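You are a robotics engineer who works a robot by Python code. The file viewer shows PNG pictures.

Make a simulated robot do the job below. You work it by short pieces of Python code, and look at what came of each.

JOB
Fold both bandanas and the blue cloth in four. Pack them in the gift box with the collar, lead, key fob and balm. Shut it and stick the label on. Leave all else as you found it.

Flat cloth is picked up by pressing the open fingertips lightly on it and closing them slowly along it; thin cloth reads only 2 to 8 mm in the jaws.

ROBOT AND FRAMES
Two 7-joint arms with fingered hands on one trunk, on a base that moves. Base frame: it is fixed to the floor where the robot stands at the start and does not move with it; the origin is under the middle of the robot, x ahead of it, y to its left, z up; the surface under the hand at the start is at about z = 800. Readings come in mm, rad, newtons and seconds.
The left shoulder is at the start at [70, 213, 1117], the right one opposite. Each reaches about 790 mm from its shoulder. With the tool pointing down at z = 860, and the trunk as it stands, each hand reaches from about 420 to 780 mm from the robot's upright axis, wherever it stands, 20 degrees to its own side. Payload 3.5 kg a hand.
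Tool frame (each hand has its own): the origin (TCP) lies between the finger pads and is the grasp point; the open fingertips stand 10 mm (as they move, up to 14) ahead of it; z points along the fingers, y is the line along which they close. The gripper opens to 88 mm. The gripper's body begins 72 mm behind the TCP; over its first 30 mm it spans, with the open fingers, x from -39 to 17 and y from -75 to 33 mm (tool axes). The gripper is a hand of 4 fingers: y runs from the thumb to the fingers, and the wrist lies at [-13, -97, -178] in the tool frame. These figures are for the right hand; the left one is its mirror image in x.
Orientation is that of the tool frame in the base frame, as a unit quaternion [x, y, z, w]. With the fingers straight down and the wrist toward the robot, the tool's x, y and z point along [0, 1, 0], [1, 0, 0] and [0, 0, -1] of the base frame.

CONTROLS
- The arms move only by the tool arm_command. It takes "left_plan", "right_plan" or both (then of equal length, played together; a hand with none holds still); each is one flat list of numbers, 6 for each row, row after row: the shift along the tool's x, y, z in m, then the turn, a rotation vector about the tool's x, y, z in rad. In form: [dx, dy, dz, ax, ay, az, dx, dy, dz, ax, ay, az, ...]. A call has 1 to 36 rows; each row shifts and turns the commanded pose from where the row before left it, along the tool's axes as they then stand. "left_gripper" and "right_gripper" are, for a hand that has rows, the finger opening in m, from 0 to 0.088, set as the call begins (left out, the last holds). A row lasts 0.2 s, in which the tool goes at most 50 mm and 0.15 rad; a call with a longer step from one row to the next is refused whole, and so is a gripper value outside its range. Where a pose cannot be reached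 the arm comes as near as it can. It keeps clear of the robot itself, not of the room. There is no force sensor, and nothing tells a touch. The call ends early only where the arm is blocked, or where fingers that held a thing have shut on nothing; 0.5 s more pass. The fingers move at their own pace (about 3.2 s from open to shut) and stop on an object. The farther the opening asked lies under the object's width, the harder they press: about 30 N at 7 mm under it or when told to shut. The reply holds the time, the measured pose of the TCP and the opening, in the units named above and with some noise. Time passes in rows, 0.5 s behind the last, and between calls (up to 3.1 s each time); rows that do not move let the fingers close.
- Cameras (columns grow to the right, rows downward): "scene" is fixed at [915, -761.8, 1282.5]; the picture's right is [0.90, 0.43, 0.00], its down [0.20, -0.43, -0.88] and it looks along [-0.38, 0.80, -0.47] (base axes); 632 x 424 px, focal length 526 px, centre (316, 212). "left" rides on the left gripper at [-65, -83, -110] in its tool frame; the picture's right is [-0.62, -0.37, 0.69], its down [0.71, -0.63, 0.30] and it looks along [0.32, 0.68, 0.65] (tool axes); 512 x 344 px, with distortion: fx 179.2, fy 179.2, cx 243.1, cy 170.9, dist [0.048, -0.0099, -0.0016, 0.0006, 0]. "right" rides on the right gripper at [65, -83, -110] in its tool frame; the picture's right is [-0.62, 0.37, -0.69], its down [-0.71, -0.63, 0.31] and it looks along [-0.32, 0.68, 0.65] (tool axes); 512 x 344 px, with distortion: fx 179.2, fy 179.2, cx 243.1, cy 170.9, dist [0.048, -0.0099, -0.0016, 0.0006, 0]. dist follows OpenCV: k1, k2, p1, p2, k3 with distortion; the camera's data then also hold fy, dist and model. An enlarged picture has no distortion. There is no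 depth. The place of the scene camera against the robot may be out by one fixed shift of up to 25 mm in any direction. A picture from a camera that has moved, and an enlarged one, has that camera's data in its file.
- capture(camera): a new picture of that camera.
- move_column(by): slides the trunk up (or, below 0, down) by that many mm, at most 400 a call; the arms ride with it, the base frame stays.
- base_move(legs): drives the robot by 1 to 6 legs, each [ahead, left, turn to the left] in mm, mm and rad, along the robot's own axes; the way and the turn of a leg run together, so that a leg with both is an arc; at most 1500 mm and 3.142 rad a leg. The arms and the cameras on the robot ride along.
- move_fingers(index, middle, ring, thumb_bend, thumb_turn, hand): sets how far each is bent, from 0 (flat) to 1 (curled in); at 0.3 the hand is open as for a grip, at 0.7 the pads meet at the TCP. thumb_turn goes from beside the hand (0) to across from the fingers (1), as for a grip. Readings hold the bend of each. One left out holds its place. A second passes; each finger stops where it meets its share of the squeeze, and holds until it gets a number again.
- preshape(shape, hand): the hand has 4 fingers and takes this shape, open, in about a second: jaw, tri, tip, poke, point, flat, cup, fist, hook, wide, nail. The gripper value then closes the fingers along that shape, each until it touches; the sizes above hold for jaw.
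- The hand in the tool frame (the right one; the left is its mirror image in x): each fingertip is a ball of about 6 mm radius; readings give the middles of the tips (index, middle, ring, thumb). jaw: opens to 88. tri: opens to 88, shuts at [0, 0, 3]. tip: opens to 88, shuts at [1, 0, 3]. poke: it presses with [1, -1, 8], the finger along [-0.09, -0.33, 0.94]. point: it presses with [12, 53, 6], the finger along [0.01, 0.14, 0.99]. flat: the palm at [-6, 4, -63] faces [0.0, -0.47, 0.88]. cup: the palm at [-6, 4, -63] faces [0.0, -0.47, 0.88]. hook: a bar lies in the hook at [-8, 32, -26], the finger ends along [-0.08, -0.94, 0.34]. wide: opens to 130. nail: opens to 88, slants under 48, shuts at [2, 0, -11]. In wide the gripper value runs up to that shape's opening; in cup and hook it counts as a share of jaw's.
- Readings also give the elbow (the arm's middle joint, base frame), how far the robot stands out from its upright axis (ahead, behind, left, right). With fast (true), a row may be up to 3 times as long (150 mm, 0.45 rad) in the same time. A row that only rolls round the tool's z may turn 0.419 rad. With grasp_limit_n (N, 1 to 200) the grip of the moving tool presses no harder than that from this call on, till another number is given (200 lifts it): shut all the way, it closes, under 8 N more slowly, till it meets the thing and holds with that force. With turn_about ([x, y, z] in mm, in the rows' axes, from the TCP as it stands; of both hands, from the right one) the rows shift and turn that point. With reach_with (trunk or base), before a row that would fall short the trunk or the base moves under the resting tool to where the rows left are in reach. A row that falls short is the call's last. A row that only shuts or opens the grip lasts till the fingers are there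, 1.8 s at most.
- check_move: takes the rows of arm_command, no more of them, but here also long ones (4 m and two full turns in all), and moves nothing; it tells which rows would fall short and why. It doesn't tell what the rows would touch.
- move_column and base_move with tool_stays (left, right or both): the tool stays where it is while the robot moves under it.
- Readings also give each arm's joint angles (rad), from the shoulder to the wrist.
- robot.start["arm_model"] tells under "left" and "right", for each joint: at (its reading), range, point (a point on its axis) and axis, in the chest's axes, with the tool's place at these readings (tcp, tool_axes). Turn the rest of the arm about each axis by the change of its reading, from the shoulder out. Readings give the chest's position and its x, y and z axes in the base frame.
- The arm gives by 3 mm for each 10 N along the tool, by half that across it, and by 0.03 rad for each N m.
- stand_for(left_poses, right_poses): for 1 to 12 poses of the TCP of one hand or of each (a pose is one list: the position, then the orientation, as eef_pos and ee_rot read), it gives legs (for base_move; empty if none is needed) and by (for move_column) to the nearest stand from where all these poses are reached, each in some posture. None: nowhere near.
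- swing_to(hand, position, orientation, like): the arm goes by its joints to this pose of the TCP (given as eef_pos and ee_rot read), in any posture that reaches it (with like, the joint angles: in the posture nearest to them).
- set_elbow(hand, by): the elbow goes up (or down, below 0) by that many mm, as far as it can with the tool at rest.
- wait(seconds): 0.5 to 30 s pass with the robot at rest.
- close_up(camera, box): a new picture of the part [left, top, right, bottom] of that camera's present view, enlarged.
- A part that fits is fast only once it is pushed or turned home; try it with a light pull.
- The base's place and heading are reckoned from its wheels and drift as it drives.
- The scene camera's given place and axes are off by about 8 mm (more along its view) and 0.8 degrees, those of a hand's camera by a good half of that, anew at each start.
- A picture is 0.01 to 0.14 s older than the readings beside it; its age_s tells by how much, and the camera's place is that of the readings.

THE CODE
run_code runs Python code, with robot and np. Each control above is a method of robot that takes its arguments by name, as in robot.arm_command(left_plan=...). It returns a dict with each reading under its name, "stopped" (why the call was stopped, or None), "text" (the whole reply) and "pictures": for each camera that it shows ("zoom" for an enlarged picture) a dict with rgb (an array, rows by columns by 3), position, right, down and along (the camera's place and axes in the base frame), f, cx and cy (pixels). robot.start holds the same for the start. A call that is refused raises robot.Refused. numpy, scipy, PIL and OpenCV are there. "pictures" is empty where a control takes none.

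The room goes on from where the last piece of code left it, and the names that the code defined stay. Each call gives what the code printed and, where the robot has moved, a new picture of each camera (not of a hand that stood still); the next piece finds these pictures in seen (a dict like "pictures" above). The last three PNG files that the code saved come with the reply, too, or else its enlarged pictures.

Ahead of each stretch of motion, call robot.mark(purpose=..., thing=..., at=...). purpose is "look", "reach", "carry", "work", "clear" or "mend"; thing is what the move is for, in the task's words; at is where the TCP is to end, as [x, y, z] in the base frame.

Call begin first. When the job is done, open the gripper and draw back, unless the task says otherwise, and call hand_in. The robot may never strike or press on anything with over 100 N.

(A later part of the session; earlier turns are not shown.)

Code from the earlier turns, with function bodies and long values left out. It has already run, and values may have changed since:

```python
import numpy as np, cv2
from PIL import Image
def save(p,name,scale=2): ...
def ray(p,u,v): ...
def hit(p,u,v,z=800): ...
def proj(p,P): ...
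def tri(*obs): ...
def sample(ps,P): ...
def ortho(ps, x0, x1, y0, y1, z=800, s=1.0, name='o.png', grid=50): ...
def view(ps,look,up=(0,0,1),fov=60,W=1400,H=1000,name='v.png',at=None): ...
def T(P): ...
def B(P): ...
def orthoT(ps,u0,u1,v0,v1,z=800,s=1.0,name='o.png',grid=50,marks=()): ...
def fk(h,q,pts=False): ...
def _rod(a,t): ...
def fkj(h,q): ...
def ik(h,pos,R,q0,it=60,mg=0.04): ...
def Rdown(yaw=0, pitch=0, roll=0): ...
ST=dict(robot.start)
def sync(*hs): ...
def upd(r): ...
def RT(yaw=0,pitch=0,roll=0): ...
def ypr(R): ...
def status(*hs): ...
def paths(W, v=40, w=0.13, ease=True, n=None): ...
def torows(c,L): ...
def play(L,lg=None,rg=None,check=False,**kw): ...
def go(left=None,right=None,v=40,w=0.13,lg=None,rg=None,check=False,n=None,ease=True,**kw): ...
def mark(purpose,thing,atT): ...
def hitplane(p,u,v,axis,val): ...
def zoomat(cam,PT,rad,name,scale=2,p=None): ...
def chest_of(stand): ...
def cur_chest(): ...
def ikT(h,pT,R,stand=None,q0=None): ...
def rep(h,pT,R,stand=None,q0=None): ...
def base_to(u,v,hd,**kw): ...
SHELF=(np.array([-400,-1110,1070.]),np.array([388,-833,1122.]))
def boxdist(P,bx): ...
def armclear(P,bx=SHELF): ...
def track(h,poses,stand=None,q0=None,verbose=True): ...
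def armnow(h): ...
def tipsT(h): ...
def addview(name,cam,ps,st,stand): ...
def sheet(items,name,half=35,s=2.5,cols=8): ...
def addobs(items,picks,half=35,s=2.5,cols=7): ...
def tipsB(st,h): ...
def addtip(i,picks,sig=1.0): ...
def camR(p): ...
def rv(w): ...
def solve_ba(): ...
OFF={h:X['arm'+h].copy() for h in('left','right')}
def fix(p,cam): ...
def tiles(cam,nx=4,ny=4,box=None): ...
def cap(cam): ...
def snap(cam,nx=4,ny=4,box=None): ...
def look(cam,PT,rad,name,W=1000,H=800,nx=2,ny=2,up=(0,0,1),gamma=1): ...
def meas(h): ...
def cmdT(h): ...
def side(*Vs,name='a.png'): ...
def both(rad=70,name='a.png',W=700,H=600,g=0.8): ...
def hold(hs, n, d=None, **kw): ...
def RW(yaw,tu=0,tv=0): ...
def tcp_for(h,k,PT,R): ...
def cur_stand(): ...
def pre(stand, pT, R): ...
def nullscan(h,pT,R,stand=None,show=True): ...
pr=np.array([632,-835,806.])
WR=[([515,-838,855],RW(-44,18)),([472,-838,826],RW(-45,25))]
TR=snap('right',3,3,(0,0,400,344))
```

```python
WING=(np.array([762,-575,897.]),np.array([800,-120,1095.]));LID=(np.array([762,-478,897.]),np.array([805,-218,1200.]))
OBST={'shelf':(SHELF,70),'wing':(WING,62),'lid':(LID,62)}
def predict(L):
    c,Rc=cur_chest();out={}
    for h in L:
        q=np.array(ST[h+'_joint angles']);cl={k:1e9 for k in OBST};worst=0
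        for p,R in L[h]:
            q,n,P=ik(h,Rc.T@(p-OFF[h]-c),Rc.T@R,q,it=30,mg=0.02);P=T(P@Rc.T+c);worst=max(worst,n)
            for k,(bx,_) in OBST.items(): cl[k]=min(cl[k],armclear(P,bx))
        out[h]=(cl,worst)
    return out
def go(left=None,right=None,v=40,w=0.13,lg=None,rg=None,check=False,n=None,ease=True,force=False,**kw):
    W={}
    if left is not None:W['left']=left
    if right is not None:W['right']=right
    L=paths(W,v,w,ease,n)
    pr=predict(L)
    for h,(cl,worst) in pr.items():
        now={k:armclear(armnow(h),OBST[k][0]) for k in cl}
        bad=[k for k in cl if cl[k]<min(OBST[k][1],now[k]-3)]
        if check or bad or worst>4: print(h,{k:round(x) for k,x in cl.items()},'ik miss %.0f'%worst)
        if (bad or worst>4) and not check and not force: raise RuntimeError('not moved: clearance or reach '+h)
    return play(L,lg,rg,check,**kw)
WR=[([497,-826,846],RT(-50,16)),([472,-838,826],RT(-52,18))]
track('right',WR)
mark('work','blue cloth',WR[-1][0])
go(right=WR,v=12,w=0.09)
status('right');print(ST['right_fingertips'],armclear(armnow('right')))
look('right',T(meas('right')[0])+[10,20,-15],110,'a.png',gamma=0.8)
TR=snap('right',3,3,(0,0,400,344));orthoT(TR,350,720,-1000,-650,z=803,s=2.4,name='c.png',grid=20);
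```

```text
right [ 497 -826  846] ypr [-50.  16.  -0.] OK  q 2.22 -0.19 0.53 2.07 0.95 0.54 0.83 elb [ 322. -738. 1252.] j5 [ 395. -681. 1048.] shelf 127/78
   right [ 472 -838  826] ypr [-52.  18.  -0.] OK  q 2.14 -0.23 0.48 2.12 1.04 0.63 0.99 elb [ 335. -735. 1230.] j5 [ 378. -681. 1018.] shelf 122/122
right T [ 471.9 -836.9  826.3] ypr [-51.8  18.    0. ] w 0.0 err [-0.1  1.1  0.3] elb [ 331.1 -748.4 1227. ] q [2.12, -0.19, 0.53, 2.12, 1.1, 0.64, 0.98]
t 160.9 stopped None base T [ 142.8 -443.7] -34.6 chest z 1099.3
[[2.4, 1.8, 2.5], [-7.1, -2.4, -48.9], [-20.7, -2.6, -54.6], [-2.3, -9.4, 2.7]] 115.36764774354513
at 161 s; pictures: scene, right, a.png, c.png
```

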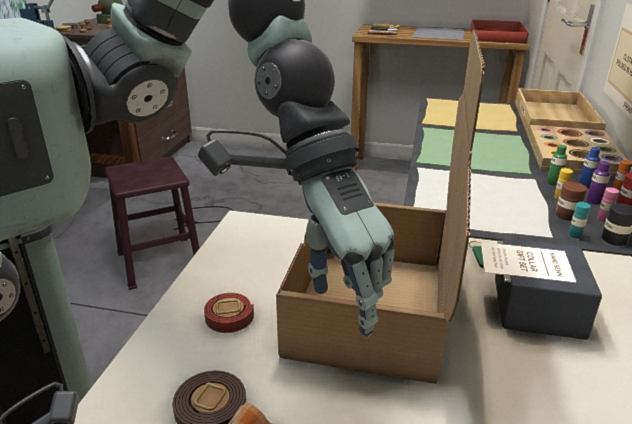

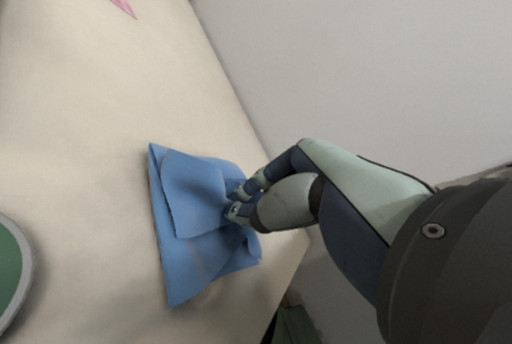

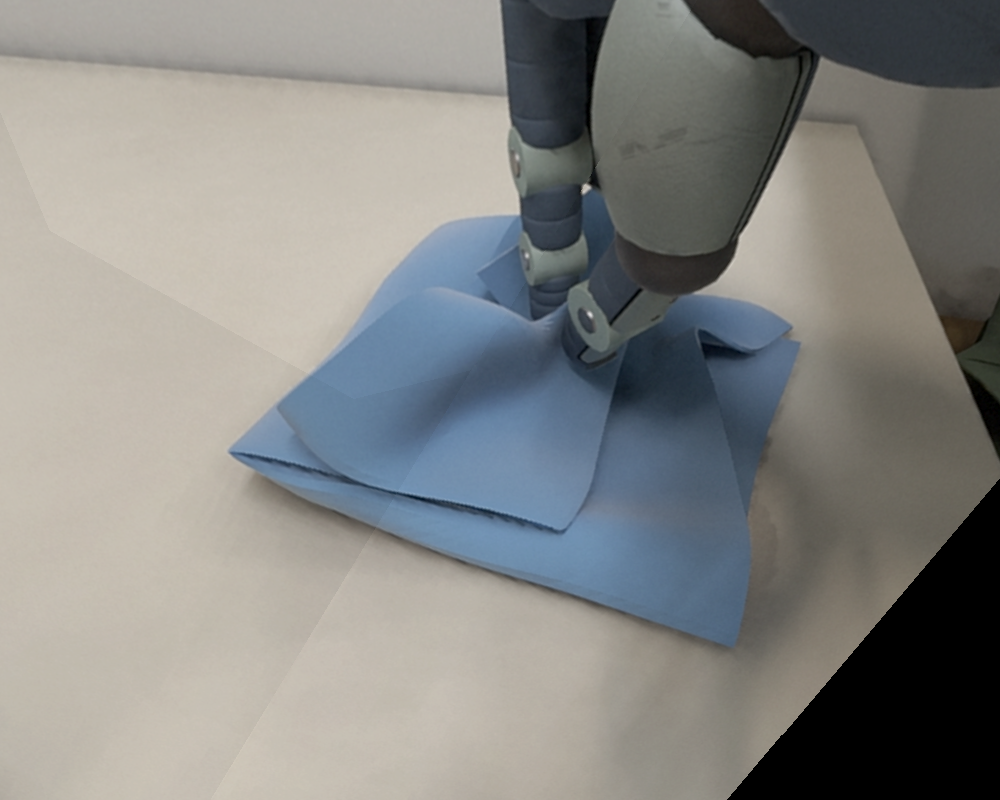

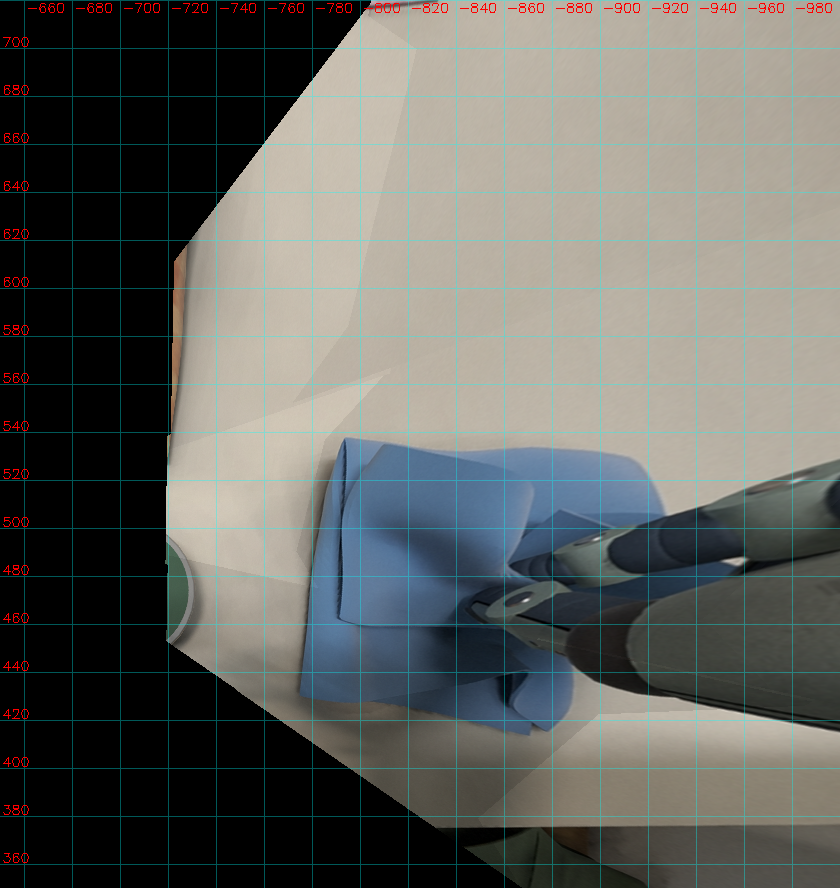

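```python
WR=[([505,-834,856],RT(-50,18)),([520,-832,862],RT(-50,18)),([500,-832,838],RT(-50,18))]
mark('mend','blue cloth',WR[-1][0])
go(right=WR,v=12,w=0.09)
status('right')
look('right',T(meas('right')[0])+[0,20,-25],110,'a.png',gamma=0.8)
TR=snap('right',3,3,(0,0,400,344));orthoT(TR,350,720,-1000,-650,z=805,s=2.4,name='c.png',grid=20);
```

```text
right T [ 499.6 -831.6  838.8] ypr [-50.  18.   0.] w 0.0 err [-0.4  0.4  0.8] elb [ 326.2 -747.5 1237. ] q [2.15, -0.18, 0.56, 2.05, 1.04, 0.59, 0.85]
t 163.1 stopped None base T [ 142.8 -443.7] -34.6 chest z 1099.3
at 163 s; pictures: scene, right, a.png, c.png
```

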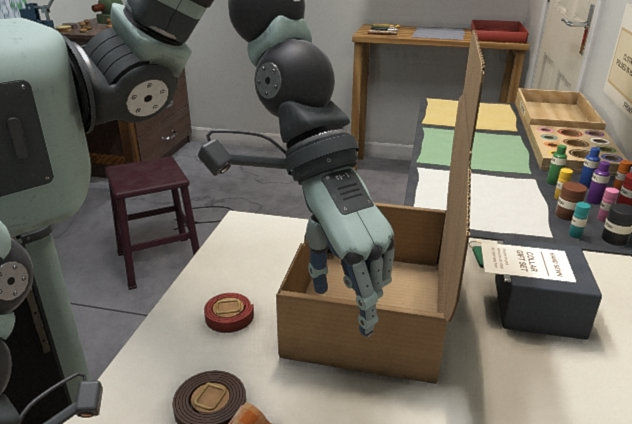

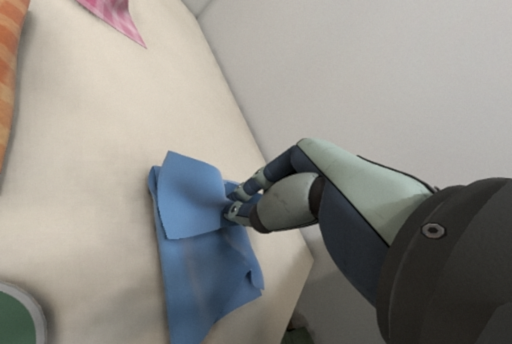

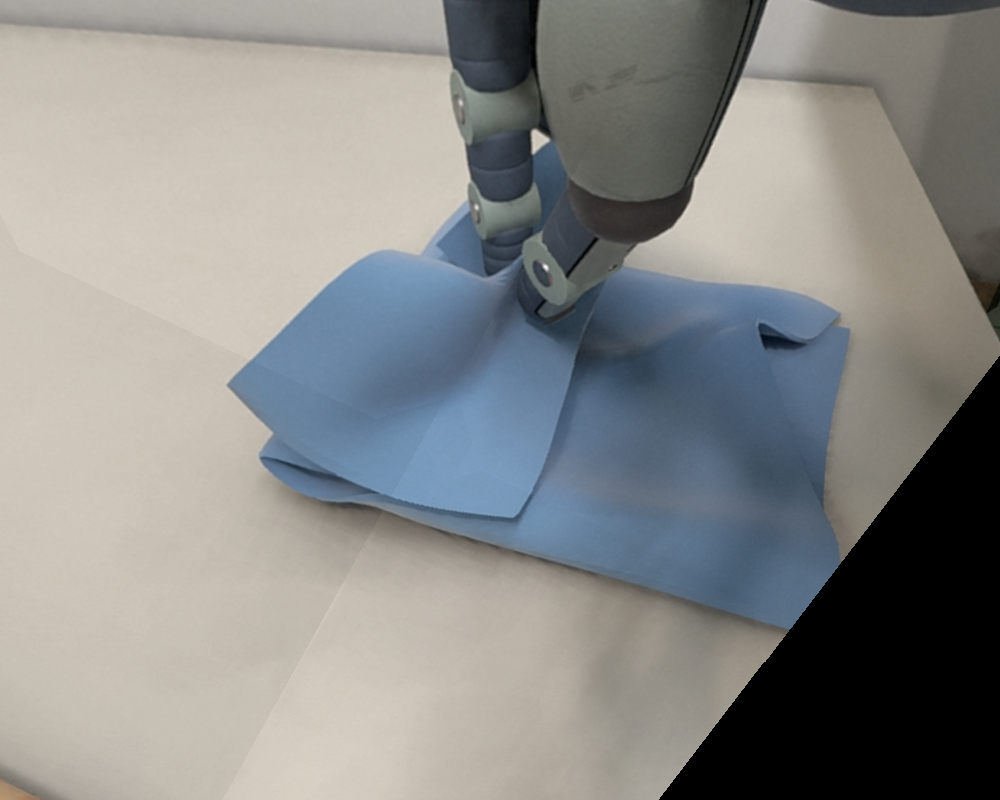

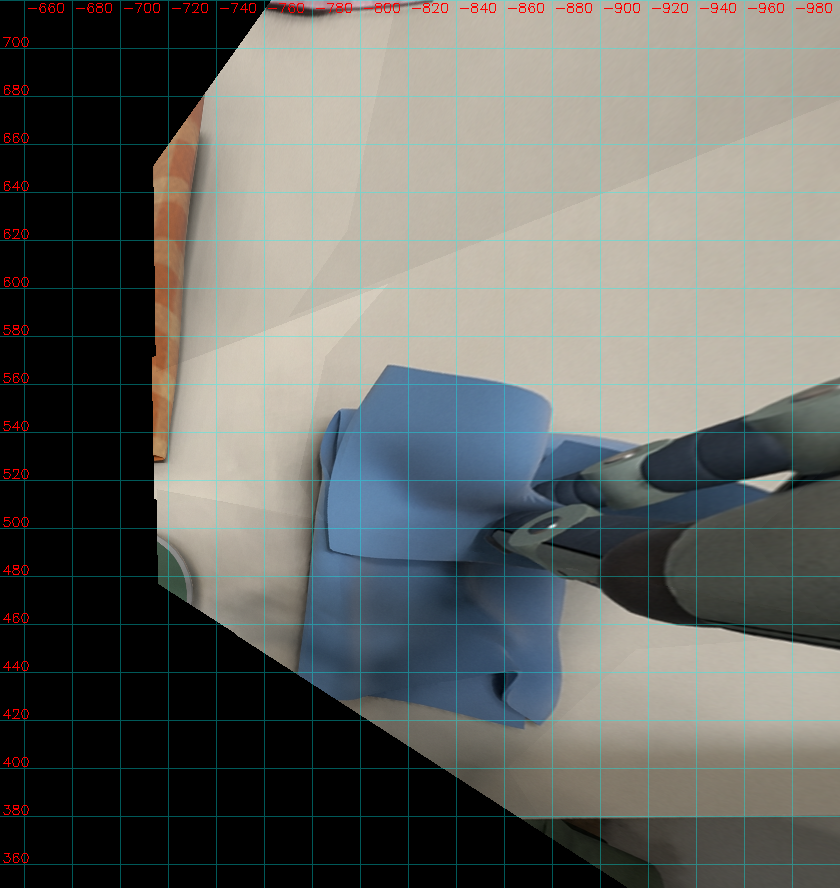

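```python
mark('clear','blue cloth',[510,-828,885])
hold(['right'],3,rg=30)
go(right=[([502,-830,855],RT(-50,14)),([525,-825,885],RT(-52,6))],v=14,w=0.09)
status('right')
look('right',[490,-835,810],110,'a.png',gamma=0.8)
TR=snap('right',3,3,(0,0,400,344));orthoT(TR,350,720,-1000,-650,z=805,s=2.4,name='c.png',grid=20);
```

```text
right T [ 524.6 -824.2  885.5] ypr [-51.9   6.1   0.3] w 30.4 err [-0.4  0.8  0.5] elb [ 287.3 -769.4 1278.9] q [2.3, -0.04, 0.65, 1.92, 0.88, 0.22, 0.53]
t 165.9 stopped None base T [ 142.8 -443.7] -34.6 chest z 1099.3
at 166 s; pictures: scene, right, a.png, c.png
```

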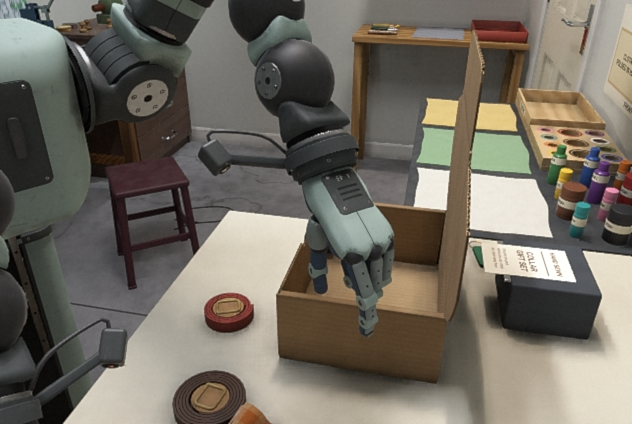

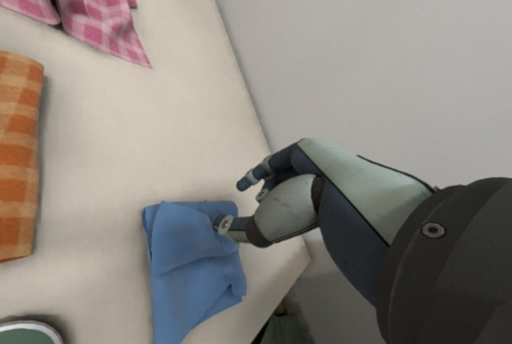

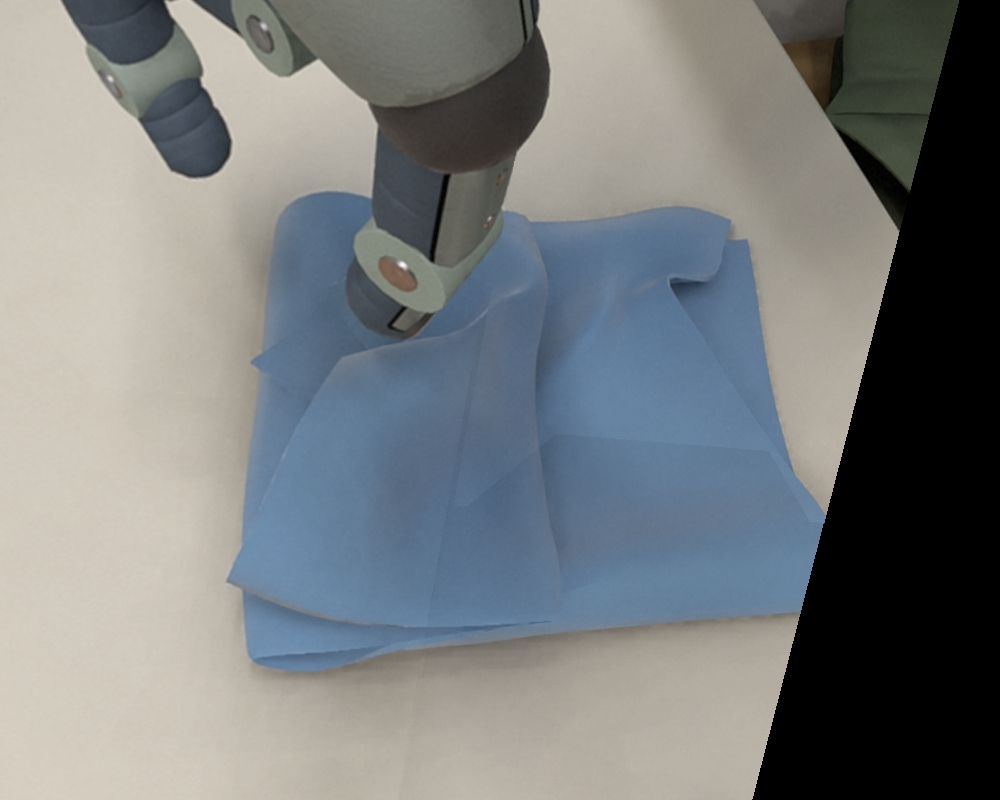

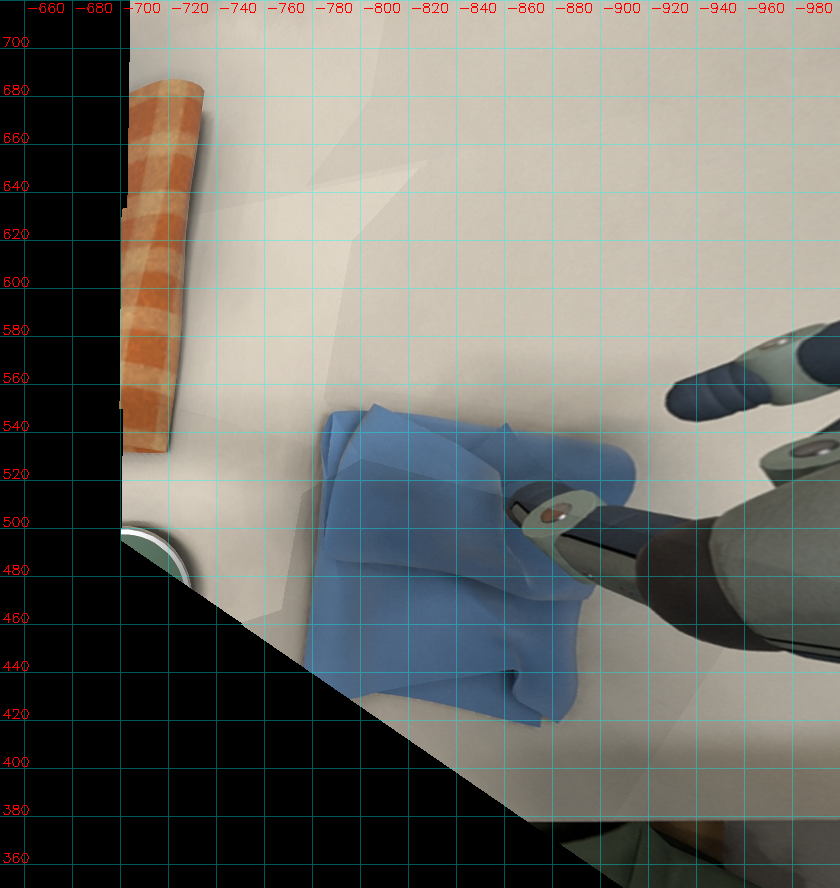

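```python
Va=look('right',[520,-840,812],80,None,W=750,H=700,gamma=0.8);Vb=look('left',[525,-835,812],80,None,W=750,H=700,gamma=0.8)
side(Va,Vb,name='a.png')
```

```text
at 166 s; pictures: a.png
```

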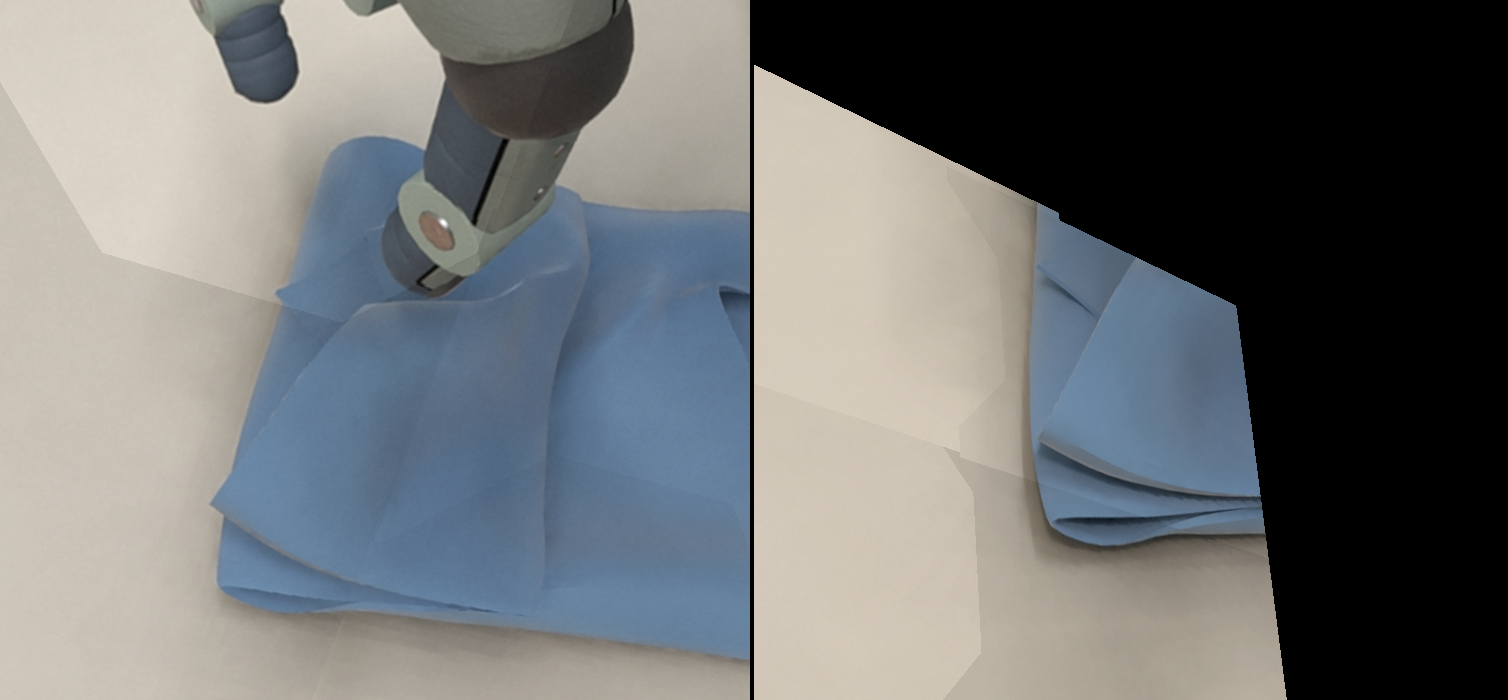

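```python
for n,a,b in [('flap tip',(213,503),(1041-754,439)),('open tip',(277,293),(1037-754,267)),('hinge left',(222,586),(1055-754,521))]:
    Xp,e=tri((Va,*a),(Vb,*b));print(n,T(Xp),e)
print(T(hit(Va,365,307,825)),T(hit(Va,365,307,835)),T(hit(Va,530,611,806)),T(hit(Va,580,197,815)))
```

```text
flap tip [ 546.9 -792.   834.3] [1.6, 1.6]
open tip [ 541.5 -845.1  827. ] [2.2, 2.2]
hinge left [ 546.  -782.6  821.6] [1.5, 1.5]
[ 522.1 -841.2  825. ] [ 521.7 -833.1  835. ] [ 489.6 -785.   806. ] [ 472.9 -884.1  815. ]
at 166 s; pictures: none, as the robot has not moved
```

```python
Rr=RT(-52,-12);tipw=[1.5,48,1.8]
a=tcp_for('right',tipw,[541,-822,819],Rr)
mark('work','blue cloth',a)
go(right=[(a+[0,0,30],Rr)],rg=86,n=9)
a=tcp_for('right',0,[541,-822,819],Rr)
go(right=[(a,Rr)],v=10)
status('right');print(tipsT('right')[[0,3]])
side(look('right',[525,-825,815],60,None,W=750,H=700,gamma=0.8),look('left',[525,-825,815],60,None,W=750,H=700,gamma=0.8))
```

```text
right T [ 512.9 -786.4  831.5] ypr [-51.9 -11.9  -0.2] w 80.0 err [-0.7  0.3  0.1] elb [ 300.3 -788.8 1248. ] q [2.17, -0.01, 0.67, 1.79, 0.78, -0.02, 0.41]
t 169.2 stopped None base T [ 142.8 -443.7] -34.6 chest z 1099.3
[[ 540.4 -821.7  819.2]
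 [ 483.  -747.6  841.5]]
at 170 s; pictures: scene, right, a.png
```

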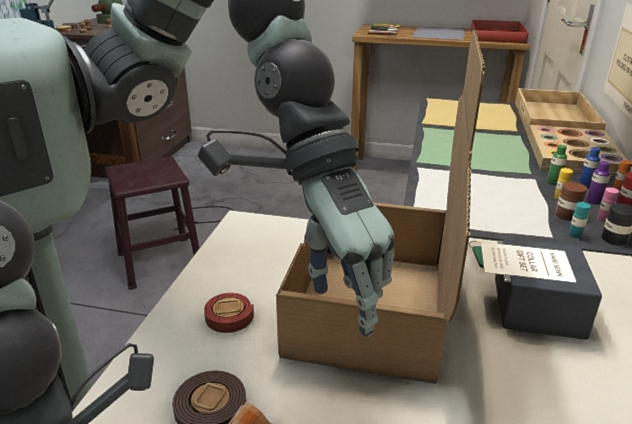

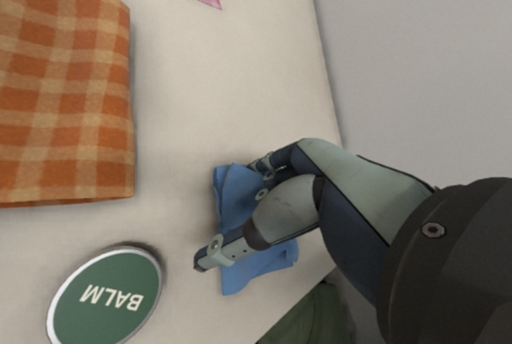

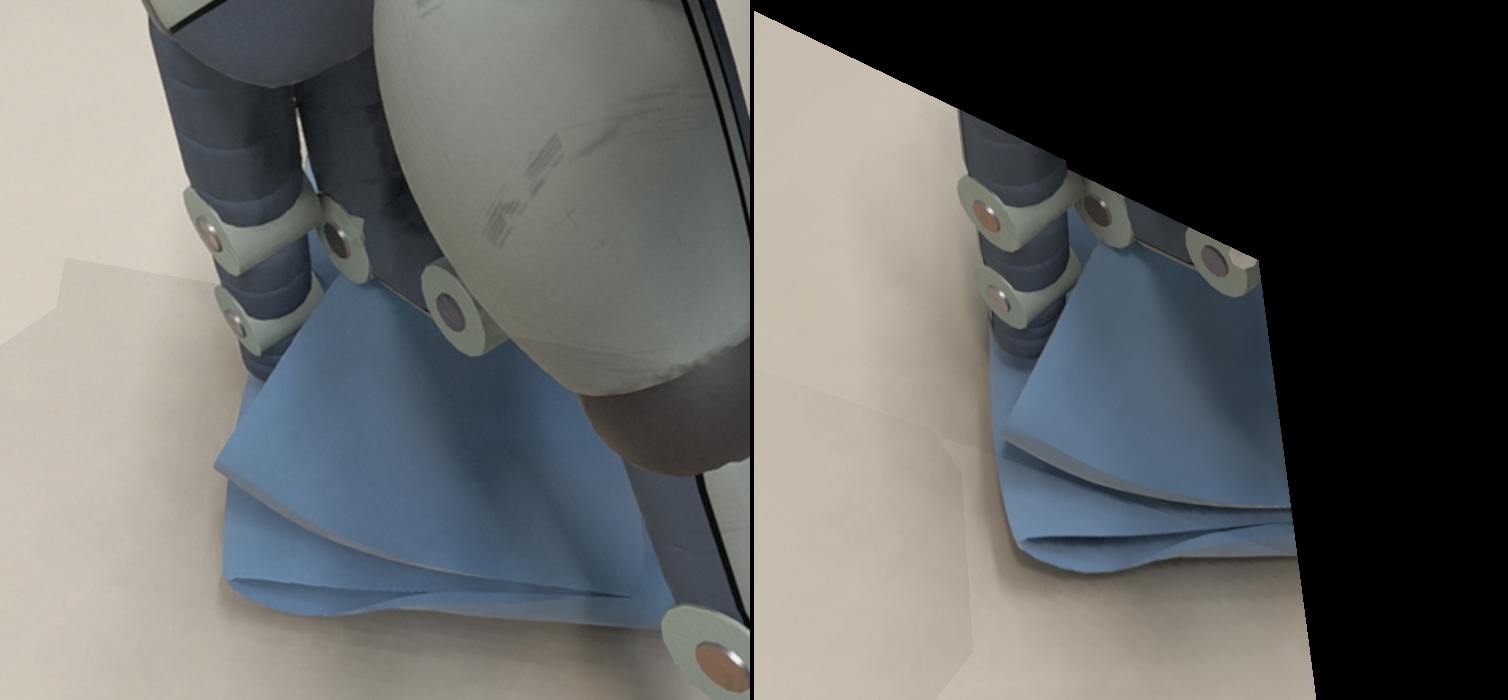

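```python
def tp(P,R=None): R=Rr if R is None else R; return (tcp_for('right',0,P,R),R)
WR=[tp([522,-823,820]),tp([503,-824,832]),tp([478,-824,838]),tp([448,-824,832]),tp([440,-822,850])]
mark('work','blue cloth',WR[-1][0])
go(right=WR+[([470,-790,915],RT(-55,0))],v=[8,10,12,12,14,25])
status('right')
look('right',[480,-835,810],110,'a.png',gamma=0.8)
TR=snap('right',3,3,(0,0,400,344));orthoT(TR,350,720,-1000,-650,z=805,s=2.4,name='c.png',grid=20);
```

```text
right T [ 469.3 -789.   915.4] ypr [-54.8   0.2  -0.2] w 79.6 err [-0.7  1.   0.4] elb [ 252.1 -761.2 1317. ] q [2.46, 0.02, 0.76, 2.13, 0.93, 0.06, 0.66]
t 173.9 stopped None base T [ 142.8 -443.7] -34.6 chest z 1099.4
at 176 s; pictures: scene, right, a.png, c.png
```

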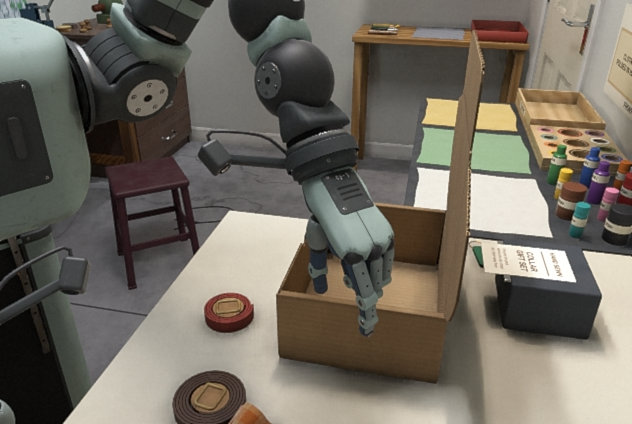

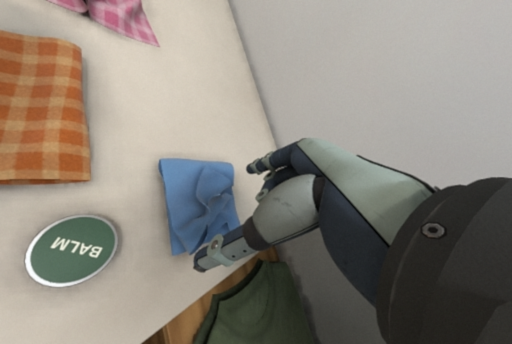

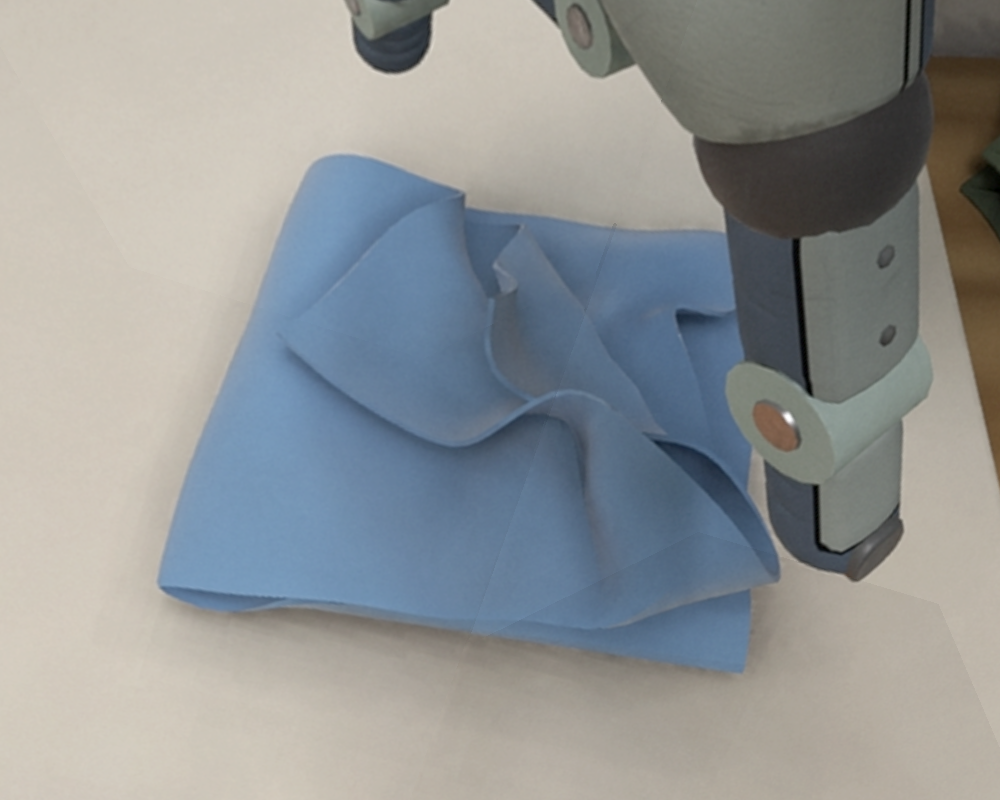

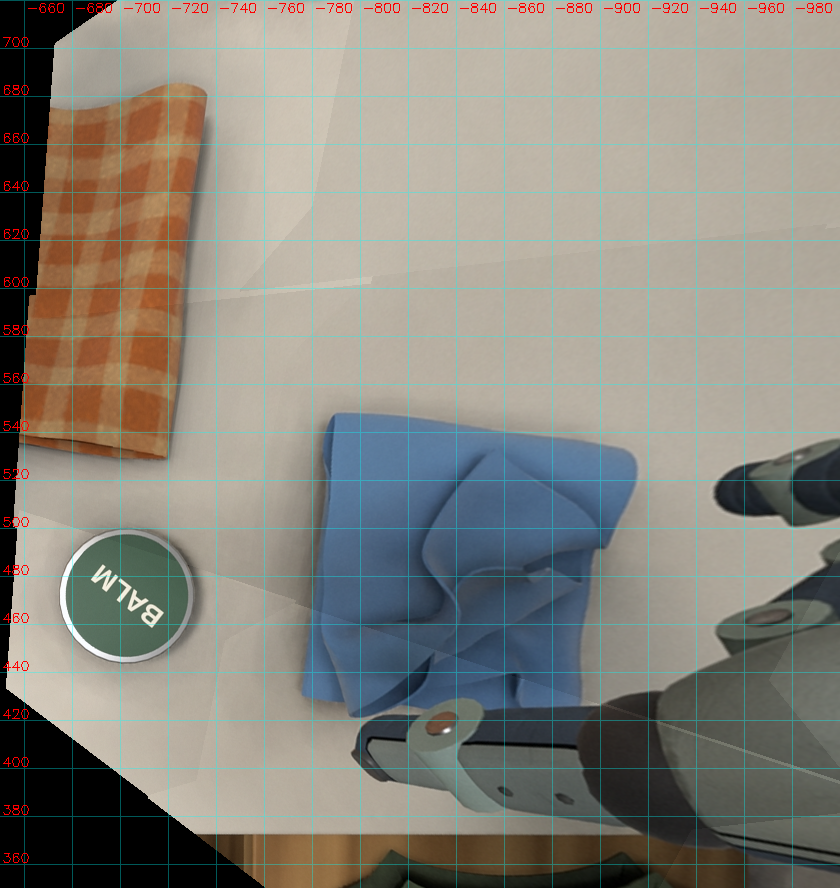

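```python
Rr=RT(-88,12)
def tp3(P,R=None): R=Rr if R is None else R; return (tcp_for('right',3,P,R),R)
WR=[tp3([508,-812,850]),tp3([508,-814,812])]
track('right',WR+[tp3([490,-848,812]),tp3([468,-870,818]),tp3([432,-888,820])])
mark('mend','blue cloth',WR[-1][0])
go(right=WR,v=[25,12])
status('right');print(tipsT('right')[[0,3]])
look('right',[495,-840,812],70,'a.png',gamma=0.8);
```

```text
right [ 509. -861.  861.] ypr [-88.  12.   0.] OK  q 2.12 -0.28 0.56 1.60 1.19 -0.12 1.01 elb [ 341. -720. 1225.] j5 [ 483. -673. 1058.] shelf 137/103
   right [ 509. -863.  823.] ypr [-88.  12.   0.] OK  q 2.01 -0.31 0.51 1.54 1.17 -0.07 1.04 elb [ 353. -721. 1196.] j5 [ 486. -676. 1022.] shelf 127/127
   right [ 491. -897.  823.] ypr [-88.  12.   0.] OK  q 2.03 -0.22 0.47 1.61 1.13 -0.00 1.02 elb [ 343. -746. 1203.] j5 [ 472. -711. 1024.] shelf 101/101
   right [ 469. -919.  829.] ypr [-88.  12.   0.] OK  q 2.07 -0.15 0.44 1.70 1.10 0.05 1.02 elb [ 331. -764. 1216.] j5 [ 454. -734. 1031.] shelf 83/83
   right [ 433. -937.  831.] ypr [-88.  12.   0.] OK  q 2.11 -0.06 0.41 1.85 1.08 0.14 1.05 elb [ 315. -783. 1229.] j5 [ 423. -755. 1035.] shelf 65/65
right T [ 508.3 -861.7  822.6] ypr [-88.1  11.9   0.2] w 79.6 err [-1.   1.2 -0.1] elb [ 351.9 -721.7 1197.2] q [2.02, -0.31, 0.52, 1.55, 1.19, -0.07, 1.05]
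t 178.4 stopped None base T [ 142.8 -443.7] -34.6 chest z 1099.5
[[ 509.6 -907.5  829.4]
 [ 507.1 -812.8  812. ]]
at 179 s; pictures: scene, right, a.png
```

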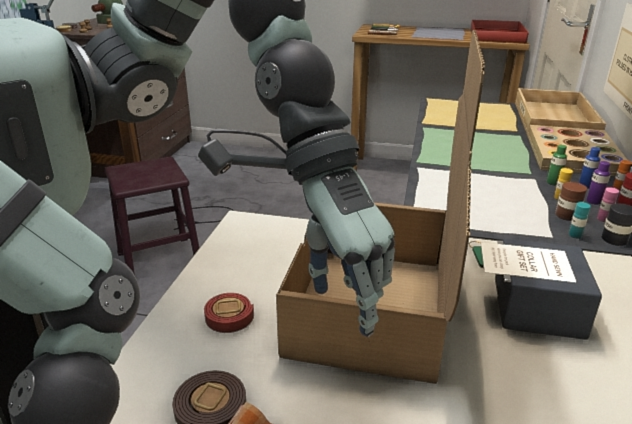

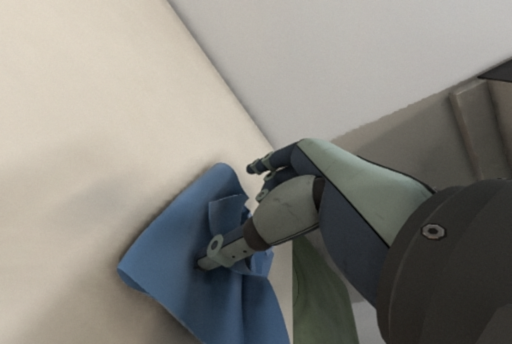

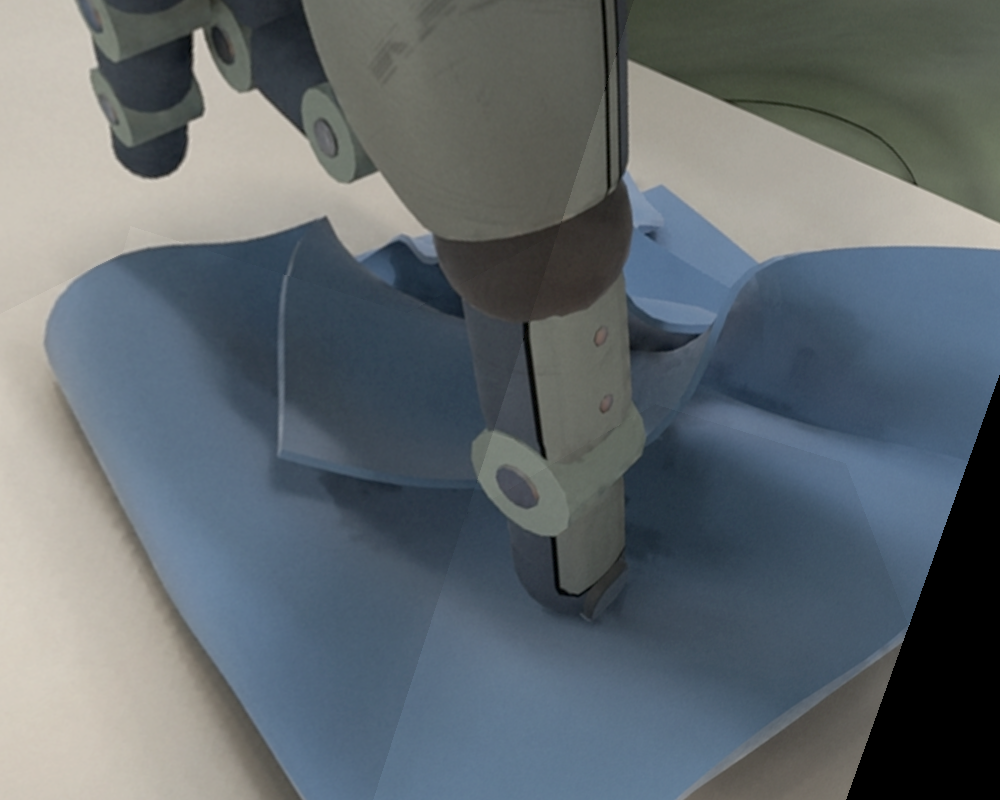

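```python
import inspect
status()
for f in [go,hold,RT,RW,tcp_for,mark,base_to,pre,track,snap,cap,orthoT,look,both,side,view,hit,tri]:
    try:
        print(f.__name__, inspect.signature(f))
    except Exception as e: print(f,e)
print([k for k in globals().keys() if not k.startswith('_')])
```

```text
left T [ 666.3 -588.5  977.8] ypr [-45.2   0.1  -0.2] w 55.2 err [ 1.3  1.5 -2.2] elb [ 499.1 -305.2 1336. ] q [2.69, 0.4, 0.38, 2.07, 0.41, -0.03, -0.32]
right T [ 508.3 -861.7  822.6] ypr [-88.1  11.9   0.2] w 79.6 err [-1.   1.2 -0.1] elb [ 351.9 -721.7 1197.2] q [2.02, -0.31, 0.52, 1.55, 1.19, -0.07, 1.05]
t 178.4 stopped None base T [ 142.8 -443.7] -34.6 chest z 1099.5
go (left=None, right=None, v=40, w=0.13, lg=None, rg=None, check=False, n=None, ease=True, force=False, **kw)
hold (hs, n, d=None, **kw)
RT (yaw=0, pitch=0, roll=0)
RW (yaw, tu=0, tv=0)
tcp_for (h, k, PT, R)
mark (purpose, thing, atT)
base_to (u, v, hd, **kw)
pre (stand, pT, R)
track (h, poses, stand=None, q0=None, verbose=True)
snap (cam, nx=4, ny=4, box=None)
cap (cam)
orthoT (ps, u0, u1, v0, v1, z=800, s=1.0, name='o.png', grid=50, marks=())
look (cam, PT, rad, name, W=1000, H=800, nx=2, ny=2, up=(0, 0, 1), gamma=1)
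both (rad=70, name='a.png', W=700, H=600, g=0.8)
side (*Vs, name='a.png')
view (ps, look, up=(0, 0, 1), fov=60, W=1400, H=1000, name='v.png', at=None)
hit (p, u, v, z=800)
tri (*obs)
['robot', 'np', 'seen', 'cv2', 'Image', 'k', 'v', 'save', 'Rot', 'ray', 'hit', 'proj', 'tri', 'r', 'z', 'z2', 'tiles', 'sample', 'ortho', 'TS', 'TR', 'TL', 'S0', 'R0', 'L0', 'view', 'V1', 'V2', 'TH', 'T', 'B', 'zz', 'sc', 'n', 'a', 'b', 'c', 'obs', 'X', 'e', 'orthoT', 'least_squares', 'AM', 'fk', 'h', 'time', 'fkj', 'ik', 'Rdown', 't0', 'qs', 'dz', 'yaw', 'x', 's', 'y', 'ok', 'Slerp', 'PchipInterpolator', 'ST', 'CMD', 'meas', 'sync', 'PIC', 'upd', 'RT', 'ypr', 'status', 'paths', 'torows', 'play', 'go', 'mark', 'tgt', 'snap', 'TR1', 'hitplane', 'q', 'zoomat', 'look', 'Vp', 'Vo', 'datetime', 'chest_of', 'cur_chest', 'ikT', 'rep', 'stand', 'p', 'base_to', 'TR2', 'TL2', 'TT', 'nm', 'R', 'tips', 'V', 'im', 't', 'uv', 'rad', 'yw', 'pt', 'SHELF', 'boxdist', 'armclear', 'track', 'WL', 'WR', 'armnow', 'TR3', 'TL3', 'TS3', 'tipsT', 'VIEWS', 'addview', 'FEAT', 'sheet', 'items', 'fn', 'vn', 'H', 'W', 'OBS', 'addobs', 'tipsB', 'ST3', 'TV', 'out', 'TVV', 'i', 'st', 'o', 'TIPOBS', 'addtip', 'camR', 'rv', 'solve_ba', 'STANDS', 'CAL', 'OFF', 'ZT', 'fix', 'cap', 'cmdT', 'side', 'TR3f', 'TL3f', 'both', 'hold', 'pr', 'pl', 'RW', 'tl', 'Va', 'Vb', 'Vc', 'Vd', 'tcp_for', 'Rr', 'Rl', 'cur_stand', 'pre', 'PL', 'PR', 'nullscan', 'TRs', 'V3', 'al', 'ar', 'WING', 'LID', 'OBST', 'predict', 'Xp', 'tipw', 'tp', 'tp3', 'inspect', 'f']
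at 179 s; pictures: none, as the robot has not moved
```

```python
print(OBST, SHELF, WING, LID)
both(80)
```

```text
{'shelf': ((array([ -400., -1110.,  1070.]), array([ 388., -833., 1122.])), 70), 'wing': ((array([ 762., -575.,  897.]), array([ 800., -120., 1095.])), 62), 'lid': ((array([ 762., -478.,  897.]), array([ 805., -218., 1200.])), 62)} (array([ -400., -1110.,  1070.]), array([ 388., -833., 1122.])) (array([ 762., -575.,  897.]), array([ 800., -120., 1095.])) (array([ 762., -478.,  897.]), array([ 805., -218., 1200.]))
at 182 s; pictures: a.png
```

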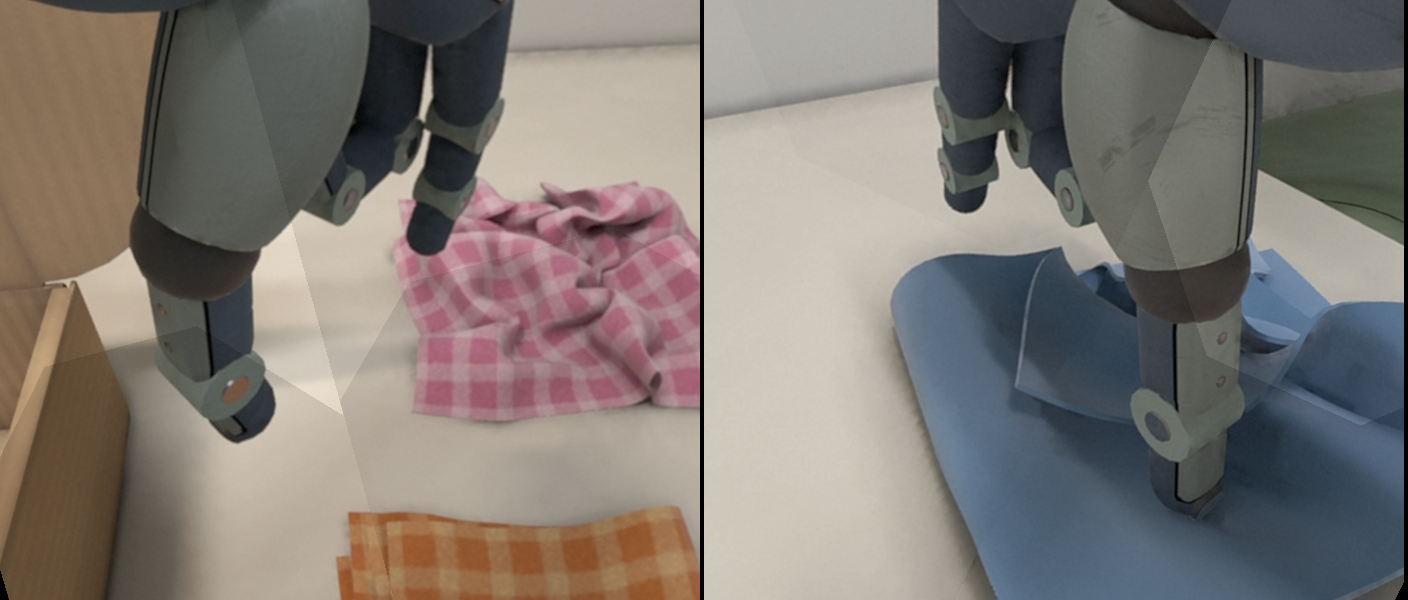

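```python
V1=look('right',[480,-850,805],110,None,W=900,H=800,gamma=0.8)
V2=look('left',[480,-850,805],130,None,W=900,H=800,gamma=0.8)
side(V1,V2,name='a.png')
orthoT(V1['tiles'],380,600,-960,-740,z=808,s=4,name='o.png',grid=20,marks=[tipsT('right')[3]])
print(tipsT('right'))
```

```text
[[ 509.6 -907.5  829.4]
 [ 500.9 -850.7  861.6]
 [ 486.6 -847.1  866.4]
 [ 507.1 -812.8  812. ]]
at 185 s; pictures: a.png, o.png
```

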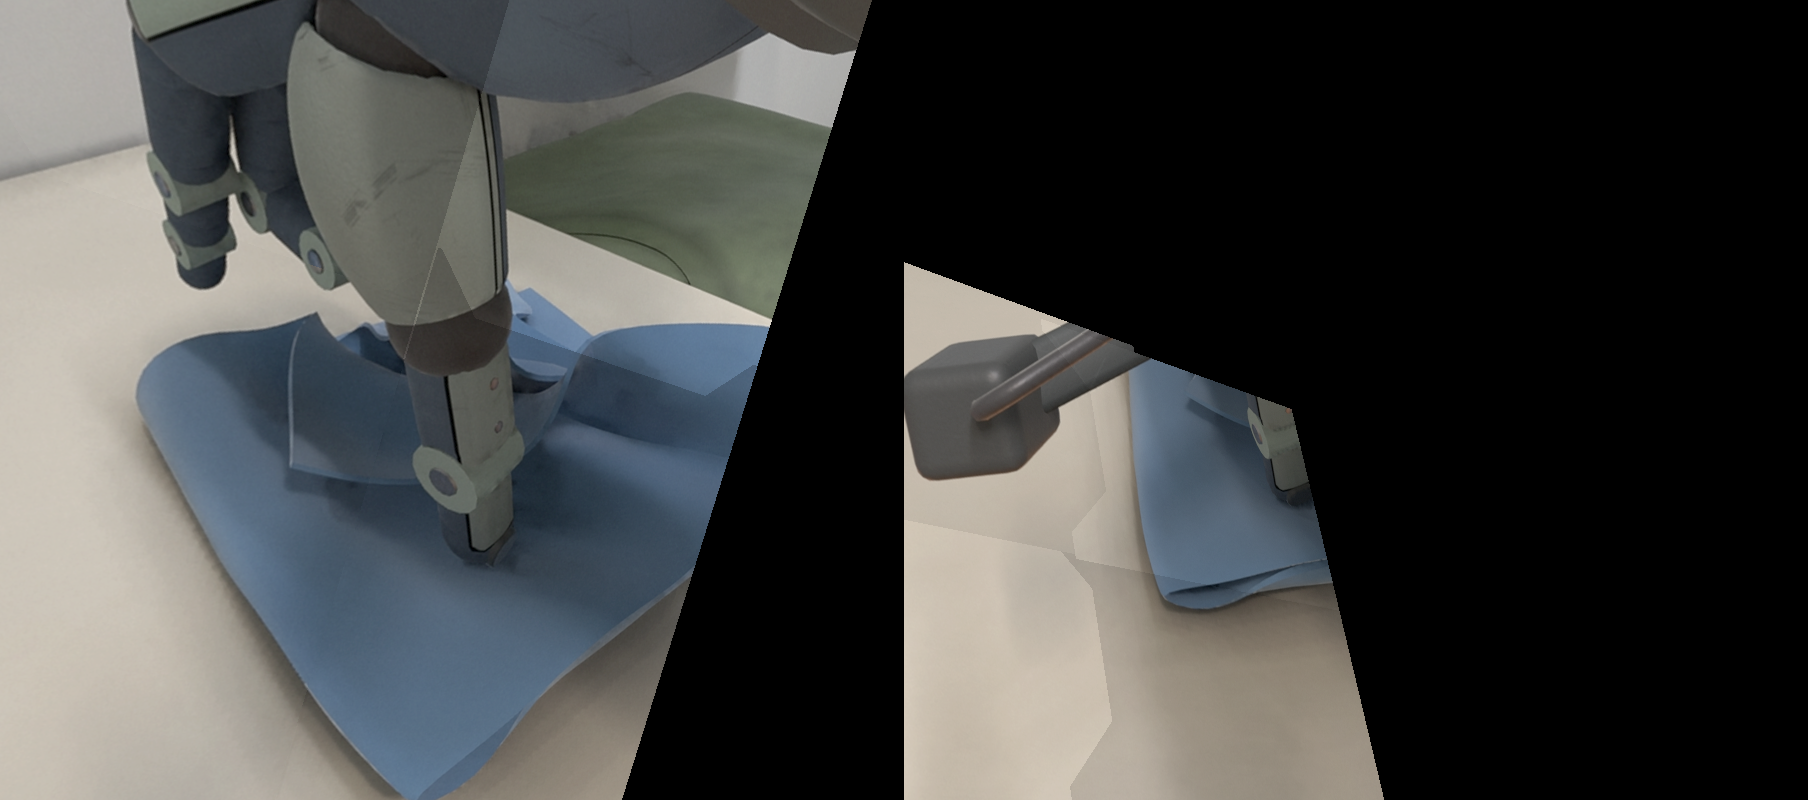

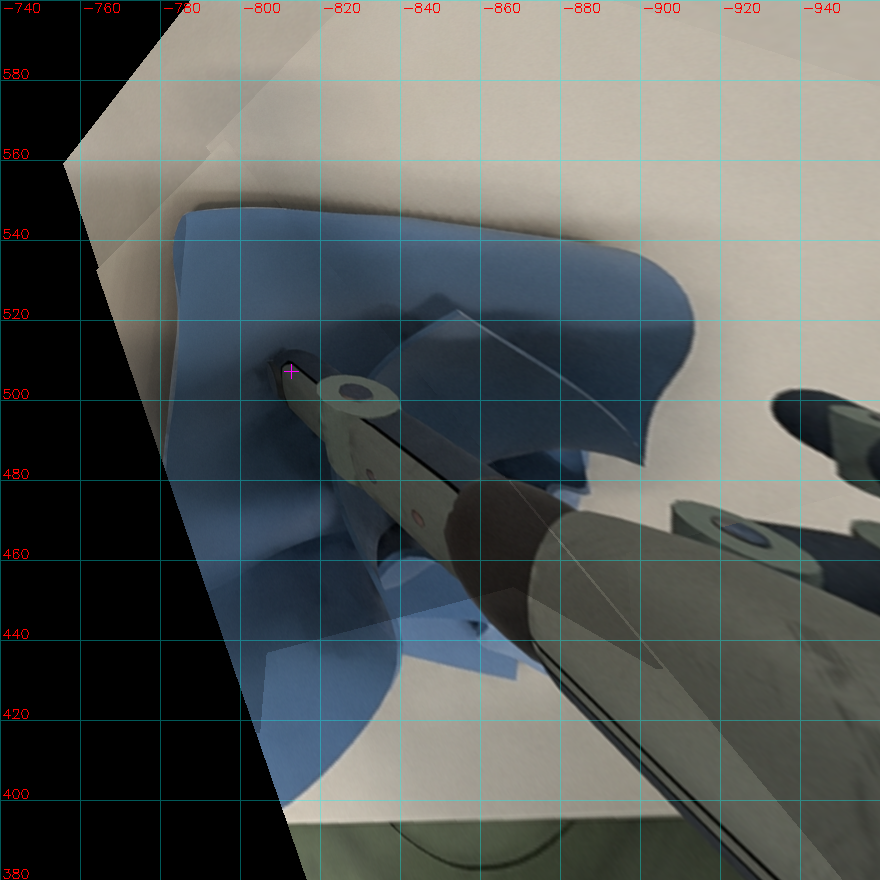

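```python
mark('work','blue cloth',tp3([466,-870,818])[0])
go(right=[tp3([490,-848,812]),tp3([466,-870,818])],v=18)
status('right')
V1=look('right',[470,-860,805],110,None,W=900,H=800,gamma=0.8)
Image.fromarray(V1['rgb']).save('a.png')
orthoT(V1['tiles'],380,600,-960,-740,z=808,s=4,name='o.png',grid=20,marks=[tipsT('right')[3]])
```

```text
right T [ 466.4 -918.1  829. ] ypr [-88.2  12.1   0.3] w 79.6 err [-0.9  0.7  0.3] elb [ 327.8 -767.3 1217.1] q [2.07, -0.13, 0.47, 1.72, 1.13, 0.07, 1.03]
t 186.2 stopped None base T [ 142.8 -443.7] -34.6 chest z 1099.5
at 186 s; pictures: scene, right, a.png, o.png
```

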